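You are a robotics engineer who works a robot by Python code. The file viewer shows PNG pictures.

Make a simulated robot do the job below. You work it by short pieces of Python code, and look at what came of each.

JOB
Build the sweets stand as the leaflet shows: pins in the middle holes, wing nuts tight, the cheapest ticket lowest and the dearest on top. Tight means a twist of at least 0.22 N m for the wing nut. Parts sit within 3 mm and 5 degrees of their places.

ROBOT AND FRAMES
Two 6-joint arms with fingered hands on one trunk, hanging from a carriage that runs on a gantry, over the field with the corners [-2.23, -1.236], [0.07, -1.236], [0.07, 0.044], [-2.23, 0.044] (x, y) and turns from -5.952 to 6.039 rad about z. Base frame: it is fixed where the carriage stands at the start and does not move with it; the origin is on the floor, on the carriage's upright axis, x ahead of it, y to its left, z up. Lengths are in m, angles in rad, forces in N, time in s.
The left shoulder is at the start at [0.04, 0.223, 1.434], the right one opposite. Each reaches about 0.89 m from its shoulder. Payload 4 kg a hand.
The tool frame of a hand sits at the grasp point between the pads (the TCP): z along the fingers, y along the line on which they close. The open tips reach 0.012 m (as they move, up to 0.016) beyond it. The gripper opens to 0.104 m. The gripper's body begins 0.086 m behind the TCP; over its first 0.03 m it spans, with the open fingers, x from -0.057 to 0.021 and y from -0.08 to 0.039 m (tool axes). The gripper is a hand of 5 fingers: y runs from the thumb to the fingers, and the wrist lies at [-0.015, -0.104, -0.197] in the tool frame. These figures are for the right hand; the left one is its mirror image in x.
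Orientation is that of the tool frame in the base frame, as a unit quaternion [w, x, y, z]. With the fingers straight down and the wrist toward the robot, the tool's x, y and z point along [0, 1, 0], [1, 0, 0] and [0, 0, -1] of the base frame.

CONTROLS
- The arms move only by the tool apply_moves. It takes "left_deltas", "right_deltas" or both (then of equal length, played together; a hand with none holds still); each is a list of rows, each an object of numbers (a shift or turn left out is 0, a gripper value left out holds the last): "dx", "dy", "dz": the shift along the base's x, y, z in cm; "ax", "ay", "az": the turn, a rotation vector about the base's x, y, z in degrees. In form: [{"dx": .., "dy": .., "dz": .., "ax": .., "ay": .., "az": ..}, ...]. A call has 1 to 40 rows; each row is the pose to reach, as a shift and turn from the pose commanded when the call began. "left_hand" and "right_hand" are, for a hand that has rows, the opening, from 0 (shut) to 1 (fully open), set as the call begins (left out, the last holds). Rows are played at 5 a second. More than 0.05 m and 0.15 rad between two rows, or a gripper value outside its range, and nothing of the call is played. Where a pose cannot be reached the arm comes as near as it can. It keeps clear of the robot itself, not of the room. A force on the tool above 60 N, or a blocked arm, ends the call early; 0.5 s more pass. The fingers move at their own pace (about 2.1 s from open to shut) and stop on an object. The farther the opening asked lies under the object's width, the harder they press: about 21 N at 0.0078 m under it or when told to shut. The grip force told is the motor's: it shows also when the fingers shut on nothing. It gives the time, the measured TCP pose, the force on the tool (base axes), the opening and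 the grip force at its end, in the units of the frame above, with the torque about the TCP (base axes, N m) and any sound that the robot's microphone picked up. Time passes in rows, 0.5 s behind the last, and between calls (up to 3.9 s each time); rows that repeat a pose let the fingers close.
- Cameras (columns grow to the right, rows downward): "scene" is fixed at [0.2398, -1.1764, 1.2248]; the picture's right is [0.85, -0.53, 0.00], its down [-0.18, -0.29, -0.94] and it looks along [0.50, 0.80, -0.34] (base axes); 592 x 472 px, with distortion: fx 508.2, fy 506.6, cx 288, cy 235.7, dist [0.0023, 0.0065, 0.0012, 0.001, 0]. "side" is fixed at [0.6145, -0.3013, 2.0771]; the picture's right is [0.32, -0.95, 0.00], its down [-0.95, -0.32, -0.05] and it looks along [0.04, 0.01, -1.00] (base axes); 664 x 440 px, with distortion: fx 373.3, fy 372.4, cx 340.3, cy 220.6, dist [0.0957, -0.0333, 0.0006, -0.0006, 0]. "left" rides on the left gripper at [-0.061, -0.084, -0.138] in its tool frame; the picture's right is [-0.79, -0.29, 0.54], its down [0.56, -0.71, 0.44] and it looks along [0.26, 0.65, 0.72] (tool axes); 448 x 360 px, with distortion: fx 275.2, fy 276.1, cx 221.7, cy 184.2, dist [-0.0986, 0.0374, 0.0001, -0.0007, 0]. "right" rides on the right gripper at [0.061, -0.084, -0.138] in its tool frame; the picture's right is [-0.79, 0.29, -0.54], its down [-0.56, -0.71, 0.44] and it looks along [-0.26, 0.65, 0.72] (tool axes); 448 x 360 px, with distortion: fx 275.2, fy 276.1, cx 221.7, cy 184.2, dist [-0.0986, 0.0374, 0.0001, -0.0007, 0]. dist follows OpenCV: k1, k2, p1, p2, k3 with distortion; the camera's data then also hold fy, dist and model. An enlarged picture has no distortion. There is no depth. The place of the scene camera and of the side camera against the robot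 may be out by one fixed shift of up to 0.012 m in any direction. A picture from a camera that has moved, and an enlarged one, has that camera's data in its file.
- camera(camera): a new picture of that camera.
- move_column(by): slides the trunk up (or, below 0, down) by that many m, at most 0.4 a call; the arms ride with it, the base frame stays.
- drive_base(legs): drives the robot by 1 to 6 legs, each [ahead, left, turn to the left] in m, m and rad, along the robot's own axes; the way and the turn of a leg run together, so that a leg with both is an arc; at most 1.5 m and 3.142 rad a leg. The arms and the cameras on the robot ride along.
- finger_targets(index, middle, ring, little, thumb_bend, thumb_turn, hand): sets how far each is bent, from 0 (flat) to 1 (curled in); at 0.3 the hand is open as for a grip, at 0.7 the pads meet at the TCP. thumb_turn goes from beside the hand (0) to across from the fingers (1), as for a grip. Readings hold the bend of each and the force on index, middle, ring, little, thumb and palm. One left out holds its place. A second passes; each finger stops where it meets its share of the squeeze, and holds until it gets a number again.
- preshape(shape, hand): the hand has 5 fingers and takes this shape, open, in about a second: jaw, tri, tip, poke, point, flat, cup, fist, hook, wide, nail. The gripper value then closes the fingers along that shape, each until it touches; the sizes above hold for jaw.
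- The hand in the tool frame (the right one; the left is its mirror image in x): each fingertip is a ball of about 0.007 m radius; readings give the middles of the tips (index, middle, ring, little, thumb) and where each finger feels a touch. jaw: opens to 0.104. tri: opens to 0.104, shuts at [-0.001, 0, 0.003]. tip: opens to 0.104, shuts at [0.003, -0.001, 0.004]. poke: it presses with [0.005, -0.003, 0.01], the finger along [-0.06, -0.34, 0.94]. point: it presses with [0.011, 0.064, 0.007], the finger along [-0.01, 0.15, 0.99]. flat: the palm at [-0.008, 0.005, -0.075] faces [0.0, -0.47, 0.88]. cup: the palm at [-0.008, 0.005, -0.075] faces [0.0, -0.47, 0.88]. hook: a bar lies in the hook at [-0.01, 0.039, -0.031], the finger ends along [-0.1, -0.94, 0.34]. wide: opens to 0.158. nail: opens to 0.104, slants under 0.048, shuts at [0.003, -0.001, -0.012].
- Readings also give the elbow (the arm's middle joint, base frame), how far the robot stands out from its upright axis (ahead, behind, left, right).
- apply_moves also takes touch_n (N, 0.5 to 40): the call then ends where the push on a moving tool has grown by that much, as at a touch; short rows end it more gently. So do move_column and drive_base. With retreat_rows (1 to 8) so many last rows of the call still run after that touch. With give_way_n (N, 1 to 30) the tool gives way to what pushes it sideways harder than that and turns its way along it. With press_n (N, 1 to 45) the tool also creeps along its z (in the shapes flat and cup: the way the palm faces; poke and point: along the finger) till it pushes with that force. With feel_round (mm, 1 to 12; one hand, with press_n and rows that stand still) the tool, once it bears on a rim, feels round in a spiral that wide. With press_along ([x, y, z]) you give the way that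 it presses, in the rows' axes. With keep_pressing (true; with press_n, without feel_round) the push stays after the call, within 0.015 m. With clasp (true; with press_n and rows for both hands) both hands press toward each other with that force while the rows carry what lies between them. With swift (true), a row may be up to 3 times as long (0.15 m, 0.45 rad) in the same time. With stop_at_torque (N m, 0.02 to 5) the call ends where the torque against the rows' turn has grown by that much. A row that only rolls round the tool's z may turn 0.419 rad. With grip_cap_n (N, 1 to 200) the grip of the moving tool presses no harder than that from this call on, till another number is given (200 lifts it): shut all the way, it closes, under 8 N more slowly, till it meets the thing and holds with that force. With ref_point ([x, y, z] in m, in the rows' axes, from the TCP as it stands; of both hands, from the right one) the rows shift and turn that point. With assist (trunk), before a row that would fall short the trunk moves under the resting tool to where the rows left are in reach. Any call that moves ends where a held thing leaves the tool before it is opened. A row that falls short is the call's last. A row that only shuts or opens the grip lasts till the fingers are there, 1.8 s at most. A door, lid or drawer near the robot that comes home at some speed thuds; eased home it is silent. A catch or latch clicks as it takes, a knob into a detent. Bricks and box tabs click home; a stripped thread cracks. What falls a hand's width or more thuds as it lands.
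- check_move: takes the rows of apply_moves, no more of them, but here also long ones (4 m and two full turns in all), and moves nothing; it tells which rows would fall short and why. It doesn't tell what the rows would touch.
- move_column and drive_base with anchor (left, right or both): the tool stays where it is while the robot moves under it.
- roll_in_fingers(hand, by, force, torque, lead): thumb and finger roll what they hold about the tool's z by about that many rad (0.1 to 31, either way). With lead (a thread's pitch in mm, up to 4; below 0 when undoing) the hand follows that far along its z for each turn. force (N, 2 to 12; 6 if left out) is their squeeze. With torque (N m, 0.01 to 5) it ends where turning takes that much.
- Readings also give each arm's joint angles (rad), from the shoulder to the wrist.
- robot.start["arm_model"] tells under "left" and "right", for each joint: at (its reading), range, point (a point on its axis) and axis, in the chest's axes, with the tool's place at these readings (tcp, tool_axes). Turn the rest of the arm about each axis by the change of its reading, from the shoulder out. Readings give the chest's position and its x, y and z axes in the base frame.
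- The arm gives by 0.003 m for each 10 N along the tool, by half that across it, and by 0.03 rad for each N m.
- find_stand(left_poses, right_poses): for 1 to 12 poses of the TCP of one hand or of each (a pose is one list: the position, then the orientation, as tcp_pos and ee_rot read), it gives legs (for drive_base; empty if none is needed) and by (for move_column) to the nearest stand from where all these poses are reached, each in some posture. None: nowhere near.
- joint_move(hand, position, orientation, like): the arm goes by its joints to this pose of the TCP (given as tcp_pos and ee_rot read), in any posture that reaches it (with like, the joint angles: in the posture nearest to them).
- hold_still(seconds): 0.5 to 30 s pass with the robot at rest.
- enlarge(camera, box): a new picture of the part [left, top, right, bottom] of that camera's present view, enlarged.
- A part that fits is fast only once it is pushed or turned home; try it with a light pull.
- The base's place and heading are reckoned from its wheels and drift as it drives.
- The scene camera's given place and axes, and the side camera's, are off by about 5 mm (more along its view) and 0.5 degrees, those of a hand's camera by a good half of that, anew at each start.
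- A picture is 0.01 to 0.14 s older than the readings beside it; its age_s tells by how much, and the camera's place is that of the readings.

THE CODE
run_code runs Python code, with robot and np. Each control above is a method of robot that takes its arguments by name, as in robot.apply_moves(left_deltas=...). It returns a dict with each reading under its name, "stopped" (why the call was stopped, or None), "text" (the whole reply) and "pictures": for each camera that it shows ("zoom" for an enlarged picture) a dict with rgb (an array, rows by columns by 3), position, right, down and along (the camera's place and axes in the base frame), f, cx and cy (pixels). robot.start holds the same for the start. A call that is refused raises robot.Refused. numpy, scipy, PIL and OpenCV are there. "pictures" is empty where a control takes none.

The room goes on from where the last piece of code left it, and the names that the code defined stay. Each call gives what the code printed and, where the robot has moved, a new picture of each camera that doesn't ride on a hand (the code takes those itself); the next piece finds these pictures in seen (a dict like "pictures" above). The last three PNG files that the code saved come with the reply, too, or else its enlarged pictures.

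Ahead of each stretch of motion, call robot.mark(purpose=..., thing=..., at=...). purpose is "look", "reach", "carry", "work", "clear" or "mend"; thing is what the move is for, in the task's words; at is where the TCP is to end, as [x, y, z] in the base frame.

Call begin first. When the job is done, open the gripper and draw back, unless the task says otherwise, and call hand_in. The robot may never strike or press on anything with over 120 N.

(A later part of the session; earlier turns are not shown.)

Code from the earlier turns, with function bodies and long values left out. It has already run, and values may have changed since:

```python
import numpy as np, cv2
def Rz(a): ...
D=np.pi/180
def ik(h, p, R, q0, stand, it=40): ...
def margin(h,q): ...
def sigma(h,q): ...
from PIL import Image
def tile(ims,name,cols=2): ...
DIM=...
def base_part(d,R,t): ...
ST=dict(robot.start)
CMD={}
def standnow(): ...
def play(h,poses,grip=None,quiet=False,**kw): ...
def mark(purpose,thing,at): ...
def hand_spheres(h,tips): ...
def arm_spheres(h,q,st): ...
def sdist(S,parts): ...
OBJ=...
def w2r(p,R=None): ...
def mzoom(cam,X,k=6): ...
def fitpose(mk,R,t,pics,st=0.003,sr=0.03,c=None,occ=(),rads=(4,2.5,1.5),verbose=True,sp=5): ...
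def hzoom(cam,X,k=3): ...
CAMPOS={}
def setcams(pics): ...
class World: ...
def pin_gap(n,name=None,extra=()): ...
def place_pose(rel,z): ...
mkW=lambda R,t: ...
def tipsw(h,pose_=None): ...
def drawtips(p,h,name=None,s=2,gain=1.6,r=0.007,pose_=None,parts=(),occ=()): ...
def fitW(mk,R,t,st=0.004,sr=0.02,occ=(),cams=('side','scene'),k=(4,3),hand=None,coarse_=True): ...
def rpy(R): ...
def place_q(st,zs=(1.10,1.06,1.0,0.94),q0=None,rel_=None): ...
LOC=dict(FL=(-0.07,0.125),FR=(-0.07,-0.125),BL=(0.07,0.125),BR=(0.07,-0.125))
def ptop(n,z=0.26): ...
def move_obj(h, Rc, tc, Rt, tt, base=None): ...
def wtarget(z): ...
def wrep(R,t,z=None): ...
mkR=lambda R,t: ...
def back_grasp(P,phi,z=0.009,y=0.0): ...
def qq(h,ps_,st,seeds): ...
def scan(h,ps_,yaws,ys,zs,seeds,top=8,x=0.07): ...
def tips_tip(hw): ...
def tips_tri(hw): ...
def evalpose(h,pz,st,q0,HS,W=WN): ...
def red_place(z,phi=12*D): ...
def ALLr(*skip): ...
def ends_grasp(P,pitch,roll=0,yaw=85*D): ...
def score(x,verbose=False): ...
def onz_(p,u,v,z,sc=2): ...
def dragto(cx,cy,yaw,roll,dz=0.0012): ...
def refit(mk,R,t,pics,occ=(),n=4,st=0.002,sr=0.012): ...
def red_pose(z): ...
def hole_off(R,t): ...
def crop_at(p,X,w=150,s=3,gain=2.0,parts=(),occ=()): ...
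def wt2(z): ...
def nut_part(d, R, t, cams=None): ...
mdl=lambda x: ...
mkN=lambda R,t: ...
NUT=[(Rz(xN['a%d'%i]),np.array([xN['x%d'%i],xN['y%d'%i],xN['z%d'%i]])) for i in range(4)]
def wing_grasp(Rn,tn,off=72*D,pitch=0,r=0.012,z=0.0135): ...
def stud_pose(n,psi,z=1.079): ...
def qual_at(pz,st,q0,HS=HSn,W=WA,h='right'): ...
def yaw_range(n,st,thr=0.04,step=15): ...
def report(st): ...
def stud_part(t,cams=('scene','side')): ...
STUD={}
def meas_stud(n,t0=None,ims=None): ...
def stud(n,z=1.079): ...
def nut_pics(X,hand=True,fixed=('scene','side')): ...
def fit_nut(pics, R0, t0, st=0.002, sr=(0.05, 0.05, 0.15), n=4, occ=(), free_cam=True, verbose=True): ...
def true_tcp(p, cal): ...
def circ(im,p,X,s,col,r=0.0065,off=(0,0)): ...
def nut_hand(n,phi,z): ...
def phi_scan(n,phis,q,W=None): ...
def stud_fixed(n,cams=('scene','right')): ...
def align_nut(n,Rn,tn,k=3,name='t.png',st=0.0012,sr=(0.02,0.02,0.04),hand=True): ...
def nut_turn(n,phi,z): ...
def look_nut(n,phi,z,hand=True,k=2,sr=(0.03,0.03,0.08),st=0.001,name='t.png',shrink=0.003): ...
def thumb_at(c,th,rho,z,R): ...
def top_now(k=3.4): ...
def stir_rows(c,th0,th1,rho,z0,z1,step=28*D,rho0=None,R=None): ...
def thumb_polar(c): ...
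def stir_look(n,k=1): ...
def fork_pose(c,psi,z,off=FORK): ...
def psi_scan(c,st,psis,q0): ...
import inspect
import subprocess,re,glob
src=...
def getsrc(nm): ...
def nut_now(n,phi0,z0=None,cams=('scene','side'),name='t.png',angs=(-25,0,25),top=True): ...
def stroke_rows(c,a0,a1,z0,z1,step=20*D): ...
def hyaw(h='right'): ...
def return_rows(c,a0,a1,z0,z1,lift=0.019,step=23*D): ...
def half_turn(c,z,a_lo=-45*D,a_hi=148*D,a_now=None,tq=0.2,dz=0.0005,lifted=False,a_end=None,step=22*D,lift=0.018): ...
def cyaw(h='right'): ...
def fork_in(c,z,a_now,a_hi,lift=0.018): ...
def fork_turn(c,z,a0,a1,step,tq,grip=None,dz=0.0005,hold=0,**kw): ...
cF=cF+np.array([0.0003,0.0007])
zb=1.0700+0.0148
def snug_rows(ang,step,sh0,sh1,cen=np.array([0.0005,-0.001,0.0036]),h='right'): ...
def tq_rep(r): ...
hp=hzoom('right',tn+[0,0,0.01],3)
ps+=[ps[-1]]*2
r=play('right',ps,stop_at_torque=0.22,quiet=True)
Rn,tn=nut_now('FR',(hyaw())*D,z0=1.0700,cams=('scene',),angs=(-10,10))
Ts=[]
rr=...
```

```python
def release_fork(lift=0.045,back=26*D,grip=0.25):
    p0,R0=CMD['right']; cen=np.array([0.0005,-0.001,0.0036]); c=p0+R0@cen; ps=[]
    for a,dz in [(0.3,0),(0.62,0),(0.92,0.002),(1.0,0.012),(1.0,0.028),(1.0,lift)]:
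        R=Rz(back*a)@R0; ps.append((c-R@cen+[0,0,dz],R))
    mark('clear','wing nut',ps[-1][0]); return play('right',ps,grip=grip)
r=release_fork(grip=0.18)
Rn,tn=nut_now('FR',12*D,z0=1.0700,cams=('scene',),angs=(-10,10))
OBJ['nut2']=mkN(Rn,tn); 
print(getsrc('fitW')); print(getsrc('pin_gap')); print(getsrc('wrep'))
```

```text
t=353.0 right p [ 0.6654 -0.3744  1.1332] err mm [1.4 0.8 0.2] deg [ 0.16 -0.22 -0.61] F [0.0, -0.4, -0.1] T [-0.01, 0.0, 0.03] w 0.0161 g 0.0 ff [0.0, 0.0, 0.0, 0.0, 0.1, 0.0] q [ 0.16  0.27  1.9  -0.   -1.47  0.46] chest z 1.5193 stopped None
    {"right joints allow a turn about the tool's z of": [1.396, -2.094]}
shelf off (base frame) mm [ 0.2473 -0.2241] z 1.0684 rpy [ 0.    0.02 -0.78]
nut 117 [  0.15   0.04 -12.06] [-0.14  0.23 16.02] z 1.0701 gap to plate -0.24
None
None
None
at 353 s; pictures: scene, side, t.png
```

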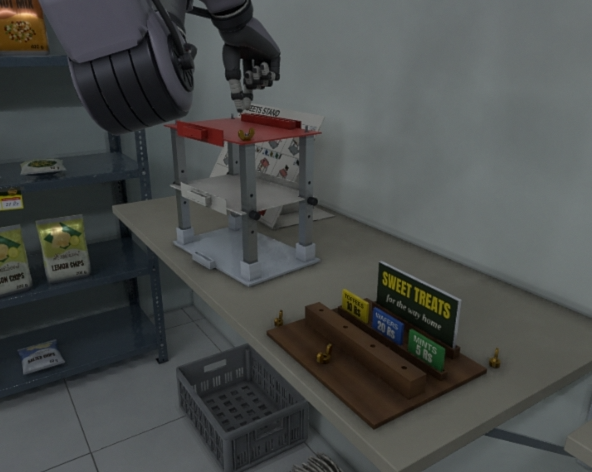

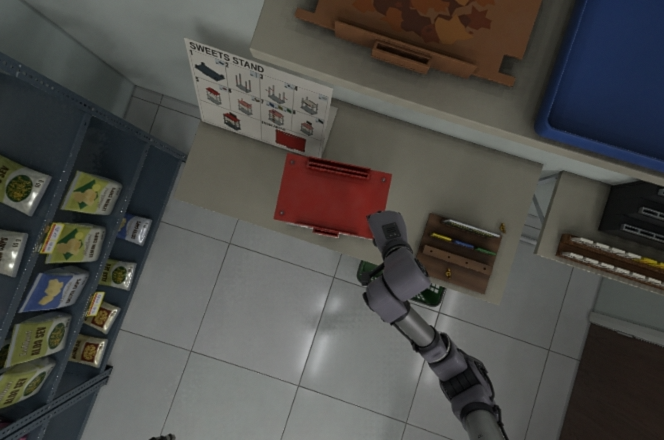

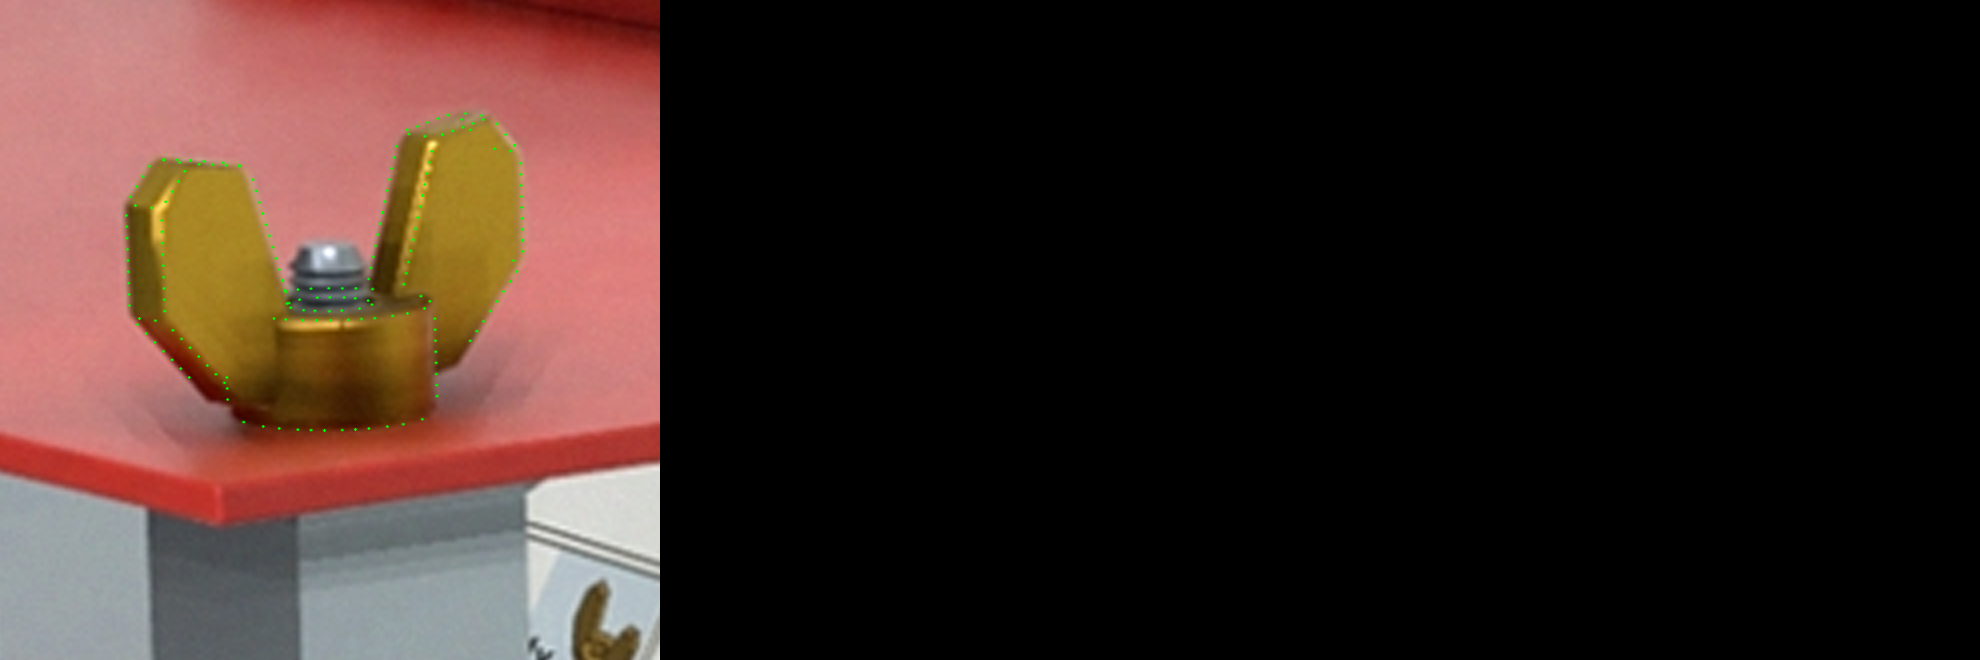

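```python
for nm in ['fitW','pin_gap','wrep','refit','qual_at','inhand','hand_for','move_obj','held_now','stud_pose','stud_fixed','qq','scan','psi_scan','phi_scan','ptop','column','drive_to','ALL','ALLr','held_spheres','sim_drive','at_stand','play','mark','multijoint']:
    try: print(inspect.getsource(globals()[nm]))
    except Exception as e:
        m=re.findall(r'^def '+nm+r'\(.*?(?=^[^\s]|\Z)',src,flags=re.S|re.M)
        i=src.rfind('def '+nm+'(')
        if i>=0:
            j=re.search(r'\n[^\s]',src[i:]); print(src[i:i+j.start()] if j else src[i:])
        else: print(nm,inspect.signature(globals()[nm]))
```

```text
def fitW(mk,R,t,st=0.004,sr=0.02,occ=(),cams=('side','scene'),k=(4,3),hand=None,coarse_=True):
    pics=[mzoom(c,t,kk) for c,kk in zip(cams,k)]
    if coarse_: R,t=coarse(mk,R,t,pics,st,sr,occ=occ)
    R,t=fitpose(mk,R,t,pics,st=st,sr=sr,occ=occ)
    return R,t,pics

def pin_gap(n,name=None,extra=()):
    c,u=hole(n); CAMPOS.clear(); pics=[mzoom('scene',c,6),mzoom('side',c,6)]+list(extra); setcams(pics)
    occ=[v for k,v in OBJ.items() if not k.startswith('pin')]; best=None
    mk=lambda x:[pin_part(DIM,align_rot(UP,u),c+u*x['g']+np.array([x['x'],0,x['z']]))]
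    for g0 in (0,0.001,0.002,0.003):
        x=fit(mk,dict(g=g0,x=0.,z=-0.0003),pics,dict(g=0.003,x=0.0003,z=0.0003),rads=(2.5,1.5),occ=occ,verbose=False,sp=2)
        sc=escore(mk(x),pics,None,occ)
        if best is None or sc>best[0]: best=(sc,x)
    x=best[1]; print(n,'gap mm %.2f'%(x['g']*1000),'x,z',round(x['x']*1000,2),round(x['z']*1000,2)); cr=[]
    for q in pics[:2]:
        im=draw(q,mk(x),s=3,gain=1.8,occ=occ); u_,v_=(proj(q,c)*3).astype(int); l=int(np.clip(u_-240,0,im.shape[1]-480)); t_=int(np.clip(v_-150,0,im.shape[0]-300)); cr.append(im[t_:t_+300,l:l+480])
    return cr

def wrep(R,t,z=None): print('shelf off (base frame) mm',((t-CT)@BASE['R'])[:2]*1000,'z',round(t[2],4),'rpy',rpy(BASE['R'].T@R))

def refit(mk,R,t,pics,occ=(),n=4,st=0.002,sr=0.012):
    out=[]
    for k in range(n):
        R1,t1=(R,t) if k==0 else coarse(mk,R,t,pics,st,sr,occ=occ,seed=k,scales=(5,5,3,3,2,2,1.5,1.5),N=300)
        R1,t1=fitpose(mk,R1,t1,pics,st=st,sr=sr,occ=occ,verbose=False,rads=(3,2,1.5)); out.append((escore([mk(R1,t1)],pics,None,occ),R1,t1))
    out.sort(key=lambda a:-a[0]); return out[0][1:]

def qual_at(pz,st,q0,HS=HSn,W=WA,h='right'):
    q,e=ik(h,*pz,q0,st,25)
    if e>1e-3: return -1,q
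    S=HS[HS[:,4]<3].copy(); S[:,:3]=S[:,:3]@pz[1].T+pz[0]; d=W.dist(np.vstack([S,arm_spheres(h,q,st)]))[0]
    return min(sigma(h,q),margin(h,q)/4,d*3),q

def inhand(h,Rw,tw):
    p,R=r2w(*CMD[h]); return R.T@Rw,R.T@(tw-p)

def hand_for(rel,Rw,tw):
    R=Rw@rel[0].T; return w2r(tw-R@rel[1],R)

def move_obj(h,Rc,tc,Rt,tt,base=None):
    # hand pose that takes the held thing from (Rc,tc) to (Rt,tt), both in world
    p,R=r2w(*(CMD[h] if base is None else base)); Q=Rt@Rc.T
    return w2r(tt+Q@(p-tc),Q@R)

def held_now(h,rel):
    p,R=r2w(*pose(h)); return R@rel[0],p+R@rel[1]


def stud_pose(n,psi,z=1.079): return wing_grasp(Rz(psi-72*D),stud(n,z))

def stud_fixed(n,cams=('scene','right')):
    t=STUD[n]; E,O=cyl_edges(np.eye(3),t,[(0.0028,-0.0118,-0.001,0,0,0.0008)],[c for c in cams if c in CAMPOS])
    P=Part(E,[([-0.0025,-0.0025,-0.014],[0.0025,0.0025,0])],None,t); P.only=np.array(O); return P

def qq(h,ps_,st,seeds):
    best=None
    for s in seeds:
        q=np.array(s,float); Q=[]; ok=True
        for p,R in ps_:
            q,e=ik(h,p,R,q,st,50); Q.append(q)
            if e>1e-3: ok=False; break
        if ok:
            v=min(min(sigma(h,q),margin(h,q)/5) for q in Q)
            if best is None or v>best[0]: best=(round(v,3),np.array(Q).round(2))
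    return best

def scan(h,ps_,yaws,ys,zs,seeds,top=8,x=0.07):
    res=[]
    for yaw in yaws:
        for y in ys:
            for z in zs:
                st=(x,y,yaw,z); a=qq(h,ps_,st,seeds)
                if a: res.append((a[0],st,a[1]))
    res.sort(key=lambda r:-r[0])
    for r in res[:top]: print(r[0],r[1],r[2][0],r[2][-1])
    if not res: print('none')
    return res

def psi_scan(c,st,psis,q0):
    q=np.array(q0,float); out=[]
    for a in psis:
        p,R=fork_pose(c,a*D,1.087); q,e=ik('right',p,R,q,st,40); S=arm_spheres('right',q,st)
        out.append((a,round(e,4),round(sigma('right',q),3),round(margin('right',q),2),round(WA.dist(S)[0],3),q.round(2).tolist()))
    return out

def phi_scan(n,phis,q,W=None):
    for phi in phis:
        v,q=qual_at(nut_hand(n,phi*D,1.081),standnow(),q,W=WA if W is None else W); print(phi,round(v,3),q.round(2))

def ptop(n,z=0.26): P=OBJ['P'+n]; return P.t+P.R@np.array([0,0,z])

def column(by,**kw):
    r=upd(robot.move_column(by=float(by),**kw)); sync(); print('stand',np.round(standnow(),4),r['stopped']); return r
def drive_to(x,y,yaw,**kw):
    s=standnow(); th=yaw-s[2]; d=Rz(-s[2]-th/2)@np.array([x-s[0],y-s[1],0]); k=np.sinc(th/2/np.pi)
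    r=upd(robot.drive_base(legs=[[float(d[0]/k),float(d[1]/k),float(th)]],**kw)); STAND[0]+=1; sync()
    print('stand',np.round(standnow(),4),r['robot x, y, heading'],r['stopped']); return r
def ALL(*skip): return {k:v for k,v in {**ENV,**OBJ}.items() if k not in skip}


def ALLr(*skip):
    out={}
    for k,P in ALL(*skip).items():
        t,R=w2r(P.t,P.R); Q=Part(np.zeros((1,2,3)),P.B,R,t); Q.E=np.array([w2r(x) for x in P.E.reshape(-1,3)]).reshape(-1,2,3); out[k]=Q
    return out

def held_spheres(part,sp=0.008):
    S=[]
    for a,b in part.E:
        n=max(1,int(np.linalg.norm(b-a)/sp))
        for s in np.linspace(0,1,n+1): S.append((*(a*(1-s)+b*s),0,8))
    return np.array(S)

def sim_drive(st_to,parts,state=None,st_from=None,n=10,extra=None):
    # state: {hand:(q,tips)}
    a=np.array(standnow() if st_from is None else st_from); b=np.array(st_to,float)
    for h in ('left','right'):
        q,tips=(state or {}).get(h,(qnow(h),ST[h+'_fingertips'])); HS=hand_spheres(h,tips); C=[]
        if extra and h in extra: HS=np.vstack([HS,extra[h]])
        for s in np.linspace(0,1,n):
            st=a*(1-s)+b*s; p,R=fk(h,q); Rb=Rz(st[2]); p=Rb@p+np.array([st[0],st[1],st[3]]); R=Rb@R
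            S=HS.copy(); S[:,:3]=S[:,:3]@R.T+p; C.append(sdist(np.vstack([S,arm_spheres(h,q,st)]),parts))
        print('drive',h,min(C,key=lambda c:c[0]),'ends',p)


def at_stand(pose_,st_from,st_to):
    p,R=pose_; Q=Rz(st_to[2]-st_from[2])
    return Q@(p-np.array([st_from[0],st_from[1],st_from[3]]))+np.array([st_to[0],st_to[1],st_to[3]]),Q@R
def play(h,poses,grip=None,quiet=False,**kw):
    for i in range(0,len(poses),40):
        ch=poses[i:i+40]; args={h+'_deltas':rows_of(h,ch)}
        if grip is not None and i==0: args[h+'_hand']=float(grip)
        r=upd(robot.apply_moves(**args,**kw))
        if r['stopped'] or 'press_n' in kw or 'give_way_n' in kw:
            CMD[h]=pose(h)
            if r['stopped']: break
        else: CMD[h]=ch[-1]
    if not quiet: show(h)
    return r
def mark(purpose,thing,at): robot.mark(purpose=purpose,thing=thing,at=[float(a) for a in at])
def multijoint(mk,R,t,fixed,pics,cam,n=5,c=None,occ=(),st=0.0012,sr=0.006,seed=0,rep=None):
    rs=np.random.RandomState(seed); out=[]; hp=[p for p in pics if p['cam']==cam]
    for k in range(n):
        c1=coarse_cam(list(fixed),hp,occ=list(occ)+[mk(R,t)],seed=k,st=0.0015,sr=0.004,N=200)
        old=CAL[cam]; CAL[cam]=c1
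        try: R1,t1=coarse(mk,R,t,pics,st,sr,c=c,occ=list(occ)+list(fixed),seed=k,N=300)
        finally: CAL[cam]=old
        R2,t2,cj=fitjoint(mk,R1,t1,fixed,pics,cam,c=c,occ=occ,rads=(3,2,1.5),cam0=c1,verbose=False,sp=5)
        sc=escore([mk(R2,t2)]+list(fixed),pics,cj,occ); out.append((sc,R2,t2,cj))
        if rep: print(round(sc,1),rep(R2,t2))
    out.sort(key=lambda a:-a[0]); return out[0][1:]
at 353 s; pictures: none, as the robot has not moved
```

```python
def survey(studs=('FL','BL','BR'),pins=True,name='t.png'):
    Rr,tr=top_now(); OBJ['red']=mkR(Rr,tr); ims=[]
    Pb=OBJ['base']; occ=[v for k,v in OBJ.items() if k!='base']
    mkB=lambda R,t: base_part(DIM,R,t)
    pics=[mzoom('scene',Pb.t,3),mzoom('side',Pb.t,4)]; CAMPOS.clear(); setcams(pics)
    Rb,tb=fitpose(mkB,Pb.R,Pb.t,pics[:1],st=np.array([0.002,0.002,0.0001]),sr=np.array([0.0005,0.0005,0.01]),occ=occ,verbose=False); print('base',((tb-Pb.t)*1000).round(2),rpy(Pb.R.T@Rb))
    Pw=OBJ['white']; occ=[v for k,v in OBJ.items() if k!='white']; pics=[mzoom('scene',Pw.t,3)]; CAMPOS.clear(); setcams(pics)
    Rw,tw=fitpose(mkW,Pw.R,Pw.t,pics,st=np.array([0.002,0.002,0.0003]),sr=np.array([0.002,0.002,0.01]),occ=occ,verbose=False); print('white',end=' '); wrep(Rw,tw)
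    for n in studs:
        t0=tr+Rr@np.array([*LOC[n],0]); t0[2]=1.0822; t=meas_stud(n,t0,ims); print(n,t.round(4),'moved',((t-STUD[n])*1000).round(2),'off hole',((t-t0)*1000).round(2)); STUD[n]=np.array([t[0],t[1],1.0822])
    if pins:
        for n in ('FR','BR'): pin_gap(n)
    if ims: tile(ims,name,cols=4)
    return Rb,tb
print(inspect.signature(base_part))
Rb,tb=survey()
```

```text
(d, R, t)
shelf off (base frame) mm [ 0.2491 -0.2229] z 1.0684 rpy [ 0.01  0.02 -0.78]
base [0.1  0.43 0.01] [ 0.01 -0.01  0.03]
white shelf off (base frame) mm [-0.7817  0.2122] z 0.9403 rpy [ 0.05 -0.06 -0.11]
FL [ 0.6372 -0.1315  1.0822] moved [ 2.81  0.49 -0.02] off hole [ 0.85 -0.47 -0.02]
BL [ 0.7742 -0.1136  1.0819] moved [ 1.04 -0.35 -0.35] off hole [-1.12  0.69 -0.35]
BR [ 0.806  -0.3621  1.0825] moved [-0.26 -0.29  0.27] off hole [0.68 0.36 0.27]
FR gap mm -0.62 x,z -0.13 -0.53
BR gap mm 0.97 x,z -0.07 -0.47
at 353 s; pictures: t.png
```

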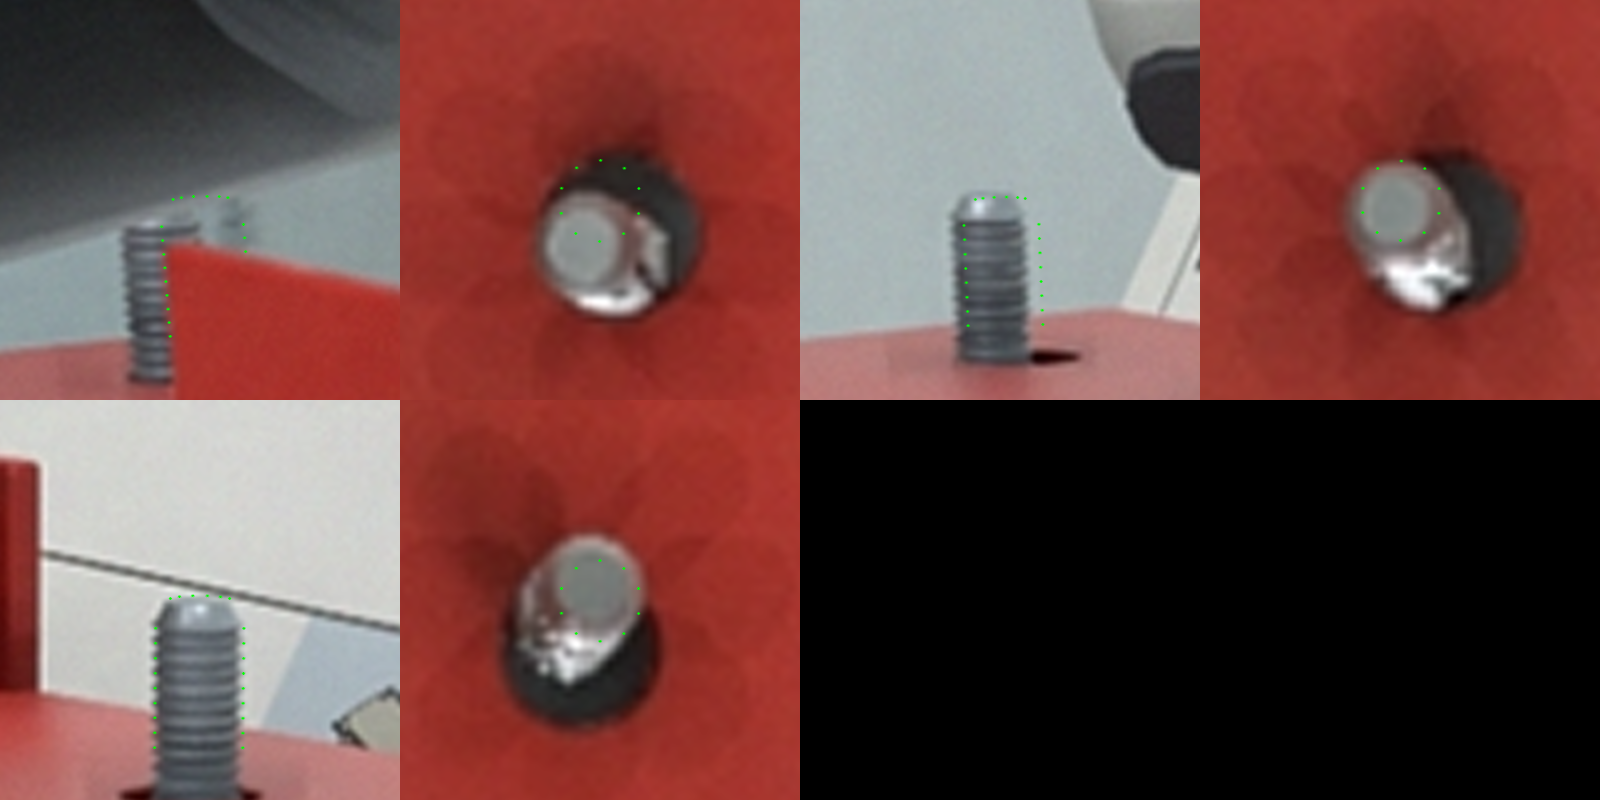

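```python
STUD['FL']=np.array([0.6344,-0.1320,1.0822]); STUD['BL']=np.array([0.7734,-0.1132,1.0822]); STUD['BR']=np.array([0.8062,-0.3620,1.0822])
st=standnow(); print(st, NUT[3], robot.start['arm_model']['right'].keys() if isinstance(robot.start['arm_model']['right'],dict) else None)
R3,t3=OBJ['nut3'].R,OBJ['nut3'].t
WA=World(ALLr('nut3'))
seeds=[[0.3,0.7,1.0,0,-1.3,1.8],[0.3,0.5,1.0,1.0,-1.6,-1.2],[0.8,0.4,1.3,0.3,-1.5,0.2],[0.0,0.8,1.0,0.9,-1.2,-1.0],[0.5,0.2,1.0,-0.6,-1.7,1.5]]
for nm,Rn_,off in [('A +70 far',R3,70),('A -108 near',R3@Rz(np.pi),-108),('B -108 far',R3,-108),('B +70 near',R3@Rz(np.pi),70)]:
    g=w2r(*wing_grasp(Rn_,t3,off=off*D,r=0.0138,z=0.0122)); print(nm,g[0].round(3))
    for z in (1.15,1.2,1.25,1.3,1.35,1.4):
        a=qq('right',[g,(g[0]+[0,0,0.05],g[1])],(st[0],st[1],st[2],z),seeds)
        if a: print('  ',z,a[0],a[1][0],WA.dist(arm_spheres('right',a[1][0],(st[0],st[1],st[2],z))))
for z in (1.46,1.52,1.56):
    print(z); 
    for row in psi_scan(STUD['BR'],(st[0],st[1],st[2],z),[30,60,90,110,120,130,140,150],[0.5,0.3,1.3,0.3,-1.5,0.2])[3:]+psi_scan(STUD['BR'],(st[0],st[1],st[2],z),[30,0,-30,-45,-55,-65,-75],[0.5,0.3,1.3,0.3,-1.5,0.2])[2:]: print('  ',row)
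```

```text
(0.0659, -0.5936, np.float64(0.9982991520063743), 1.5193) (array([[ 0.8621, -0.5067,  0.    ],
       [ 0.5067,  0.8621,  0.    ],
       [ 0.    ,  0.    ,  1.    ]]), array([ 0.8239, -0.8084,  0.7991])) dict_keys(['at', 'range', 'point', 'axis', 'slides', 'tcp', 'tool_axes'])
A +70 far [ 0.835 -0.795  0.815]
   1.2 0.01 [-0.08  1.34  0.66  2.14 -1.44 -1.78] (0.027879788248960605, 'table2', 'wrist')
A -108 near [ 0.811 -0.809  0.815]
   1.25 0.016 [-0.1   1.26  0.62  2.11 -1.42 -1.89] (0.022139462944947244, 'table2', 'wrist')
B -108 far [ 0.829 -0.798  0.815]
   1.3 0.038 [-0.12  0.94  1.2   0.45 -1.57  2.14] (0.04351385642923357, 'sign', 'forearm')
   1.35 0.056 [ 0.02  0.81  0.97  0.28 -1.45  2.06] (0.04311633029545785, 'sign', 'forearm')
   1.4 0.037 [ 0.21  0.7   0.61  0.12 -1.24  1.99] (0.04033947438627626, 'sign', 'forearm')
B +70 near [ 0.805 -0.812  0.815]
   1.3 0.013 [-0.3   1.02  1.34  0.58 -1.57  2.29] (0.056700665135442405, 'sign', 'forearm')
   1.35 0.051 [-0.13  0.85  1.12  0.38 -1.49  2.17] (0.05247926530163194, 'sign', 'forearm')
   1.4 0.054 [ 0.04  0.73  0.83  0.22 -1.33  2.09] (0.05060181371412226, 'sign', 'forearm')
1.46
   (110, np.float64(0.0001), np.float64(0.042), np.float64(0.45), 0.173, [0.87, 0.57, 0.81, 0.98, -1.56, -1.26])
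   (120, np.float64(0.0004), np.float64(0.0), np.float64(0.31), 0.158, [1.14, 0.53, 0.35, 0.86, -1.56, -1.61])
   (130, np.float64(0.0259), np.float64(0.017), np.float64(0.11), 0.166, [1.26, 0.5, 0.14, 0.76, -1.61, -1.84])
   (140, np.float64(0.0446), np.float64(0.017), np.float64(0.11), 0.17, [1.27, 0.48, 0.14, 0.7, -1.71, -1.99])
   (150, np.float64(0.0605), np.float64(0.016), np.float64(0.11), 0.171, [1.27, 0.45, 0.14, 0.63, -1.8, -2.15])
   (-30, np.float64(0.0), np.float64(0.095), np.float64(0.39), 0.107, [0.7, 0.22, 1.04, -0.46, -1.62, 1.33])
   (-45, np.float64(0.0), np.float64(0.077), np.float64(0.31), 0.113, [0.81, 0.2, 0.85, -0.51, -1.7, 1.58])
   (-55, np.float64(0.0001), np.float64(0.061), np.float64(0.28), 0.12, [0.9, 0.2, 0.68, -0.51, -1.73, 1.75])
   (-65, np.float64(0.0), np.float64(0.037), np.float64(0.27), 0.131, [1.02, 0.19, 0.46, -0.5, -1.73, 1.94])
   (-75, np.float64(0.0263), np.float64(0.006), np.float64(0.0), 0.154, [1.26, 0.19, 0.03, -0.48, -1.6, 2.19])
1.52
   (110, np.float64(0.0011), np.float64(0.0), np.float64(0.31), 0.174, [1.03, 0.52, 0.35, 0.91, -1.37, -1.52])
   (120, np.float64(0.0284), np.float64(0.022), np.float64(0.07), 0.161, [1.18, 0.5, 0.11, 0.83, -1.42, -1.77])
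   (130, np.float64(0.0482), np.float64(0.021), np.float64(0.07), 0.159, [1.19, 0.48, 0.11, 0.78, -1.53, -1.91])
   (140, np.float64(0.0657), np.float64(0.02), np.float64(0.07), 0.158, [1.2, 0.46, 0.11, 0.72, -1.63, -2.06])
   (150, np.float64(0.0806), np.float64(0.019), np.float64(0.07), 0.159, [1.2, 0.43, 0.11, 0.64, -1.72, -2.21])
   (-30, np.float64(0.0), np.float64(0.082), np.float64(0.54), 0.121, [0.68, 0.21, 0.89, -0.48, -1.47, 1.42])
   (-45, np.float64(0.0), np.float64(0.059), np.float64(0.47), 0.126, [0.81, 0.19, 0.66, -0.51, -1.54, 1.68])
   (-55, np.float64(0.0), np.float64(0.035), np.float64(0.4), 0.132, [0.93, 0.18, 0.43, -0.52, -1.54, 1.87])
   (-65, np.float64(0.0505), np.float64(0.005), np.float64(0.0), 0.17, [1.18, 0.18, 0.03, -0.53, -1.4, 2.12])
   (-75, np.float64(0.0224), np.float64(0.006), np.float64(0.0), 0.148, [1.15, 0.18, 0.03, -0.45, -1.54, 2.21])
1.56
   (110, np.float64(0.0257), np.float64(0.023), np.float64(0.07), 0.156, [1.11, 0.49, 0.1, 0.9, -1.26, -1.67])
   (120, np.float64(0.0462), np.float64(0.022), np.float64(0.07), 0.154, [1.12, 0.48, 0.1, 0.86, -1.38, -1.81])
   (130, np.float64(0.0651), np.float64(0.022), np.float64(0.07), 0.152, [1.13, 0.46, 0.1, 0.8, -1.49, -1.95])
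   (140, np.float64(0.0819), np.float64(0.021), np.float64(0.07), 0.151, [1.14, 0.44, 0.1, 0.74, -1.59, -2.1])
   (150, np.float64(0.096), np.float64(0.02), np.float64(0.07), 0.151, [1.15, 0.42, 0.1, 0.66, -1.67, -2.25])
   (-30, np.float64(0.0001), np.float64(0.068), np.float64(0.6), 0.124, [0.69, 0.2, 0.74, -0.5, -1.35, 1.49])
   (-45, np.float64(0.0), np.float64(0.037), np.float64(0.41), 0.127, [0.85, 0.18, 0.45, -0.54, -1.39, 1.77])
   (-55, np.float64(0.0312), np.float64(0.004), np.float64(0.0), 0.151, [1.09, 0.17, 0.03, -0.57, -1.27, 2.02])
   (-65, np.float64(0.021), np.float64(0.005), np.float64(0.0), 0.142, [1.08, 0.17, 0.03, -0.5, -1.4, 2.12])
   (-75, np.float64(0.0354), np.float64(0.006), np.float64(0.0), 0.152, [1.09, 0.17, 0.03, -0.44, -1.49, 2.23])
at 353 s; pictures: none, as the robot has not moved
```

```python
def span(n,st,step=10,smin=0.05,mmin=0.1,dmin=0.03,z=1.087):
    def ok(a,q):
        p,R=fork_pose(STUD[n],a*D,z); q,e=ik('right',p,R,q,st,25)
        return (e<1e-3 and sigma('right',q)>smin and margin('right',q)>mmin and WA.dist(arm_spheres('right',q,st))[0]>dmin),q
    g,q0=ok(40,np.array([0.4,0.4,1.4,0.2,-1.4,0.3]))
    if not g: return None
    out=[]
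    for sg in (1,-1):
        a=40;q=q0
        while abs(a)<260:
            g,q2=ok(a+sg*step,q)
            if not g:
                for d in (step*0.75,step*0.5,step*0.25):
                    if ok(a+sg*d,q)[0]: a+=sg*d; break
                break
            a+=sg*step;q=q2
        out.append(a)
    return out
import time; t0=time.time()
RES={}
for n,ys in (('BR',(-0.7,-0.6,-0.5,-0.4)),('BL',(-0.5,-0.4,-0.3,-0.2,-0.1)),('FL',(-0.6,-0.5,-0.4,-0.3,-0.2))):
    res=[]
    for y in ys:
        for yaw in (0.8,1.0,1.2,1.4,1.6):
            for z in (1.46,1.52,1.58):
                s=span(n,(0.07,y,yaw,z))
                if s: res.append((s[0]-s[1],s,(y,yaw,z)))
    res.sort(key=lambda a:-a[0]); RES[n]=res; print(n,time.time()-t0)
    for a in res[:14]: print('  ',a)
```

```text
BR 3.8049232959747314
   (192.5, [105.0, -87.5], (-0.4, 0.8, 1.52))
   (192.5, [100, -92.5], (-0.4, 1.0, 1.58))
   (190, [110, -80], (-0.5, 1.0, 1.52))
   (185.0, [102.5, -82.5], (-0.5, 1.2, 1.58))
   (182.5, [115.0, -67.5], (-0.4, 0.8, 1.46))
   (175.0, [107.5, -67.5], (-0.6, 1.2, 1.52))
   (175.0, [105.0, -70], (-0.5, 0.8, 1.46))
   (175.0, [120, -55.0], (-0.5, 1.0, 1.46))
   (167.5, [115.0, -52.5], (-0.6, 1.2, 1.46))
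   (165.0, [97.5, -67.5], (-0.5, 1.0, 1.58))
   (165.0, [92.5, -72.5], (-0.4, 0.8, 1.58))
   (162.5, [105.0, -57.5], (-0.6, 1.0, 1.46))
   (157.5, [97.5, -60], (-0.5, 0.8, 1.52))
   (147.5, [95.0, -52.5], (-0.6, 1.2, 1.58))
BL 8.340611457824707
   (217.5, [120, -97.5], (-0.2, 1.0, 1.58))
   (212.5, [110, -102.5], (-0.1, 0.8, 1.58))
   (210, [120, -90], (-0.2, 0.8, 1.52))
   (202.5, [122.5, -80], (-0.3, 1.0, 1.52))
   (202.5, [117.5, -85.0], (-0.3, 1.2, 1.58))
   (197.5, [127.5, -70], (-0.1, 0.8, 1.52))
   (192.5, [135.0, -57.5], (-0.2, 1.0, 1.52))
   (190, [130, -60], (-0.2, 0.8, 1.46))
   (185.0, [132.5, -52.5], (-0.3, 1.0, 1.46))
   (182.5, [115.0, -67.5], (-0.3, 0.8, 1.46))
   (180.0, [105.0, -75.0], (-0.2, 0.8, 1.58))
   (180, [130, -50], (-0.1, 0.8, 1.46))
   (177.5, [125.0, -52.5], (-0.4, 1.2, 1.46))
   (177.5, [115.0, -62.5], (-0.4, 1.2, 1.52))
FL 13.79360055923462
   (242.5, [160, -82.5], (-0.4, 1.0, 1.58))
   (230.0, [152.5, -77.5], (-0.3, 0.8, 1.58))
   (225.0, [172.5, -52.5], (-0.4, 1.2, 1.58))
   (222.5, [180, -42.5], (-0.3, 1.2, 1.58))
   (220, [160, -60], (-0.3, 1.0, 1.58))
   (220.0, [167.5, -52.5], (-0.2, 1.0, 1.58))
   (217.5, [147.5, -70], (-0.2, 0.8, 1.58))
   (215.0, [162.5, -52.5], (-0.5, 1.4, 1.58))
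   (212.5, [160, -52.5], (-0.5, 1.2, 1.52))
   (207.5, [150, -57.5], (-0.5, 1.0, 1.46))
   (205.0, [145.0, -60], (-0.5, 1.2, 1.58))
   (205.0, [152.5, -52.5], (-0.4, 1.0, 1.52))
   (200.0, [172.5, -27.5], (-0.5, 1.4, 1.52))
   (197.5, [165.0, -32.5], (-0.4, 1.2, 1.52))
at 353 s; pictures: none, as the robot has not moved
```

```python
for n,ys,yaws,zs in (('BR',np.arange(-0.54,-0.29,0.04),np.arange(0.7,1.35,0.1),(1.50,1.53,1.56,1.59)),('BL',np.arange(-0.34,-0.13,0.04),np.arange(0.8,1.25,0.1),(1.53,1.56,1.59))):
    res=[]
    for y in ys:
        for yaw in yaws:
            for z in zs:
                s=span(n,(0.066,y,yaw,z))
                if s: res.append((s[0]-s[1],s,(round(y,2),round(yaw,2),z)))
    res.sort(key=lambda a:-a[0]); RES[n]=res; print(n)
    for a in res[:12]: print('  ',a[0],a[1],[float(v) for v in a[2]])
y,yaw,z=RES['BR'][0][2]; s=RES['BR'][0][1]
for row in psi_scan(STUD['BR'],(0.066,y,yaw,z),list(np.linspace(40,s[0]+8,6)),[0.5,0.3,1.3,0.3,-1.5,0.2])+psi_scan(STUD['BR'],(0.066,y,yaw,z),list(np.linspace(40,s[1]-8,8)),[0.5,0.3,1.3,0.3,-1.5,0.2]): print('  ',[float(v) for v in row[:5]],row[5])
print(robot.start['arm_model']['right']['range'])
```

```text
BR
   202.5 [102.5, -100] [-0.38, 1.0, 1.56]
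   200.0 [102.5, -97.5] [-0.34, 0.8, 1.53]
   200 [100, -100] [-0.34, 0.9, 1.56]
   200.0 [95.0, -105.0] [-0.3, 0.9, 1.56]
   197.5 [110, -87.5] [-0.46, 1.0, 1.53]
   197.5 [107.5, -90] [-0.42, 0.9, 1.53]
   197.5 [107.5, -90] [-0.38, 0.8, 1.5]
   197.5 [100, -97.5] [-0.3, 0.7, 1.5]
   195.0 [112.5, -82.5] [-0.5, 1.0, 1.5]
   195.0 [110, -85.0] [-0.5, 1.1, 1.53]
   195.0 [110, -85.0] [-0.46, 0.9, 1.5]
   195.0 [105.0, -90] [-0.46, 1.1, 1.56]
BL
   215.0 [120, -95.0] [-0.22, 1.0, 1.56]
   212.5 [120, -92.5] [-0.22, 0.9, 1.53]
   212.5 [117.5, -95.0] [-0.22, 1.1, 1.59]
   212.5 [117.5, -95.0] [-0.18, 0.9, 1.56]
   212.5 [115.0, -97.5] [-0.18, 1.0, 1.59]
   210.0 [117.5, -92.5] [-0.18, 0.8, 1.53]
   210.0 [112.5, -97.5] [-0.14, 0.9, 1.59]
   207.5 [122.5, -85.0] [-0.26, 1.1, 1.56]
   207.5 [115.0, -92.5] [-0.26, 1.2, 1.59]
   207.5 [112.5, -95.0] [-0.14, 0.8, 1.56]
   207.5 [115.0, -92.5] [-0.14, 1.0, 1.59]
   205.0 [120, -85.0] [-0.14, 0.9, 1.56]
   [40.0, 0.0, 0.063, 0.86, 0.141] [-0.3, 1.0, 1.58, 0.7, -0.68, 0.49]
   [54.1, 0.0, 0.057, 0.88, 0.16] [-0.28, 1.06, 1.54, 1.04, -0.63, 0.04]
   [68.2, 0.0, 0.059, 0.96, 0.184] [-0.19, 1.08, 1.44, 1.38, -0.71, -0.46]
   [82.3, 0.0, 0.06, 1.09, 0.187] [-0.05, 1.05, 1.3, 1.56, -0.91, -0.88]
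   [96.4, 0.0, 0.054, 0.84, 0.181] [0.12, 0.99, 1.14, 1.59, -1.16, -1.21]
   [110.5, 0.0, 0.043, 0.6, 0.172] [0.33, 0.91, 0.93, 1.5, -1.41, -1.5]
   [40.0, 0.0, 0.063, 0.86, 0.141] [-0.3, 1.0, 1.58, 0.7, -0.68, 0.49]
   [18.857142857142858, 0.0, 0.08, 0.9, 0.125] [-0.24, 0.89, 1.61, 0.36, -0.9, 0.94]
   [-2.2857142857142847, 0.0, 0.092, 0.83, 0.122] [-0.12, 0.76, 1.59, 0.15, -1.18, 1.21]
   [-23.42857142857143, 0.0, 0.098, 0.58, 0.123] [0.02, 0.64, 1.5, -0.0, -1.42, 1.43]
   [-44.57142857142857, 0.0, 0.098, 0.38, 0.122] [0.18, 0.55, 1.36, -0.1, -1.63, 1.65]
   [-65.71428571428571, 0.0, 0.089, 0.23, 0.126] [0.33, 0.5, 1.17, -0.13, -1.78, 1.9]
   [-86.85714285714286, 0.0, 0.069, 0.13, 0.128] [0.5, 0.48, 0.93, -0.1, -1.88, 2.17]
   [-108.0, 0.0, 0.038, 0.11, 0.131] [0.71, 0.49, 0.6, -0.03, -1.89, 2.46]
[[-1.15192, 2.96706], [-0.40143, 2.56563], [0.0, 0.0], [0.03491, 2.51327], [-2.86234, 2.86234], [-2.00713, 2.00713], [-3.00197, 3.00197]]
at 353 s; pictures: none, as the robot has not moved
```

```python
P=OBJ['rack']; print(P.t,rpy(P.R),np.round(P.B,4))
pics=[mzoom('scene',t3+[0,0,0.01],6),mzoom('side',t3+[0,0,0.01],6)]; CAMPOS.clear(); setcams(pics)
R3n,t3n,_=fit_nut(pics,R3,t3,st=0.001,sr=(0.005,0.005,0.08),n=3)
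tile([crop_at(pics[0],t3+[0,0,0.01],w=500,s=2,gain=2,parts=[mkN(R3n,t3n),P]),crop_at(pics[1],t3+[0,0,0.01],w=500,s=3,gain=2,parts=[mkN(R3n,t3n),P])],'t.png',cols=2)
tp=tips_tip(0.0162)
for nm,Rn_,off,z in [('B -108 far',R3,-108,1.35),('B +70 near',R3@Rz(np.pi),70,1.38)]:
    g=w2r(*wing_grasp(Rn_,t3,off=off*D,r=0.0138,z=0.0122)); s2=(st[0],st[1],st[2],z)
    q,e=ik('right',*g,np.array([0,0.8,0.95,0.3,-1.4,2.1]),s2,50)
    A=ALLr('nut3'); 
    for key in ('rack','sign','tGr'):
        HS=hand_spheres('right',tp); S=HS.copy(); S[:,:3]=S[:,:3]@g[1].T+g[0]; print(nm,key,sdist(S,{key:A[key]}))
```

```text
[0. 0. 0.] [0. 0. 0.] [[[ 0.594  -0.8155  0.8   ]
  [ 0.8    -0.5655  0.8065]]

 [[ 0.6596 -0.8055  0.8   ]
  [ 0.688  -0.5755  0.8348]]

 [[ 0.722  -0.8015  0.8   ]
  [ 0.737  -0.5805  0.82  ]]

 [[ 0.775  -0.776   0.8   ]
  [ 0.79   -0.605   0.825 ]]]
212 [ 0.824  -0.8084  0.7991] [ 0.13  0.02 30.34]
213 [ 0.824  -0.8084  0.7991] [ 0.08  0.04 30.36]
213 [ 0.824  -0.8084  0.7991] [ 0.08 -0.   30.34]
B -108 far rack (0.0229, 'rack', 'tip')
B -108 far sign (0.014, 'sign', 'palm')
B -108 far tGr (0.057, 'tGr', 'finger')
B +70 near rack (0.0013, 'rack', 'tip')
B +70 near sign (0.0159, 'sign', 'thumb')
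B +70 near tGr (0.0408, 'tGr', 'finger')
at 353 s; pictures: t.png
```

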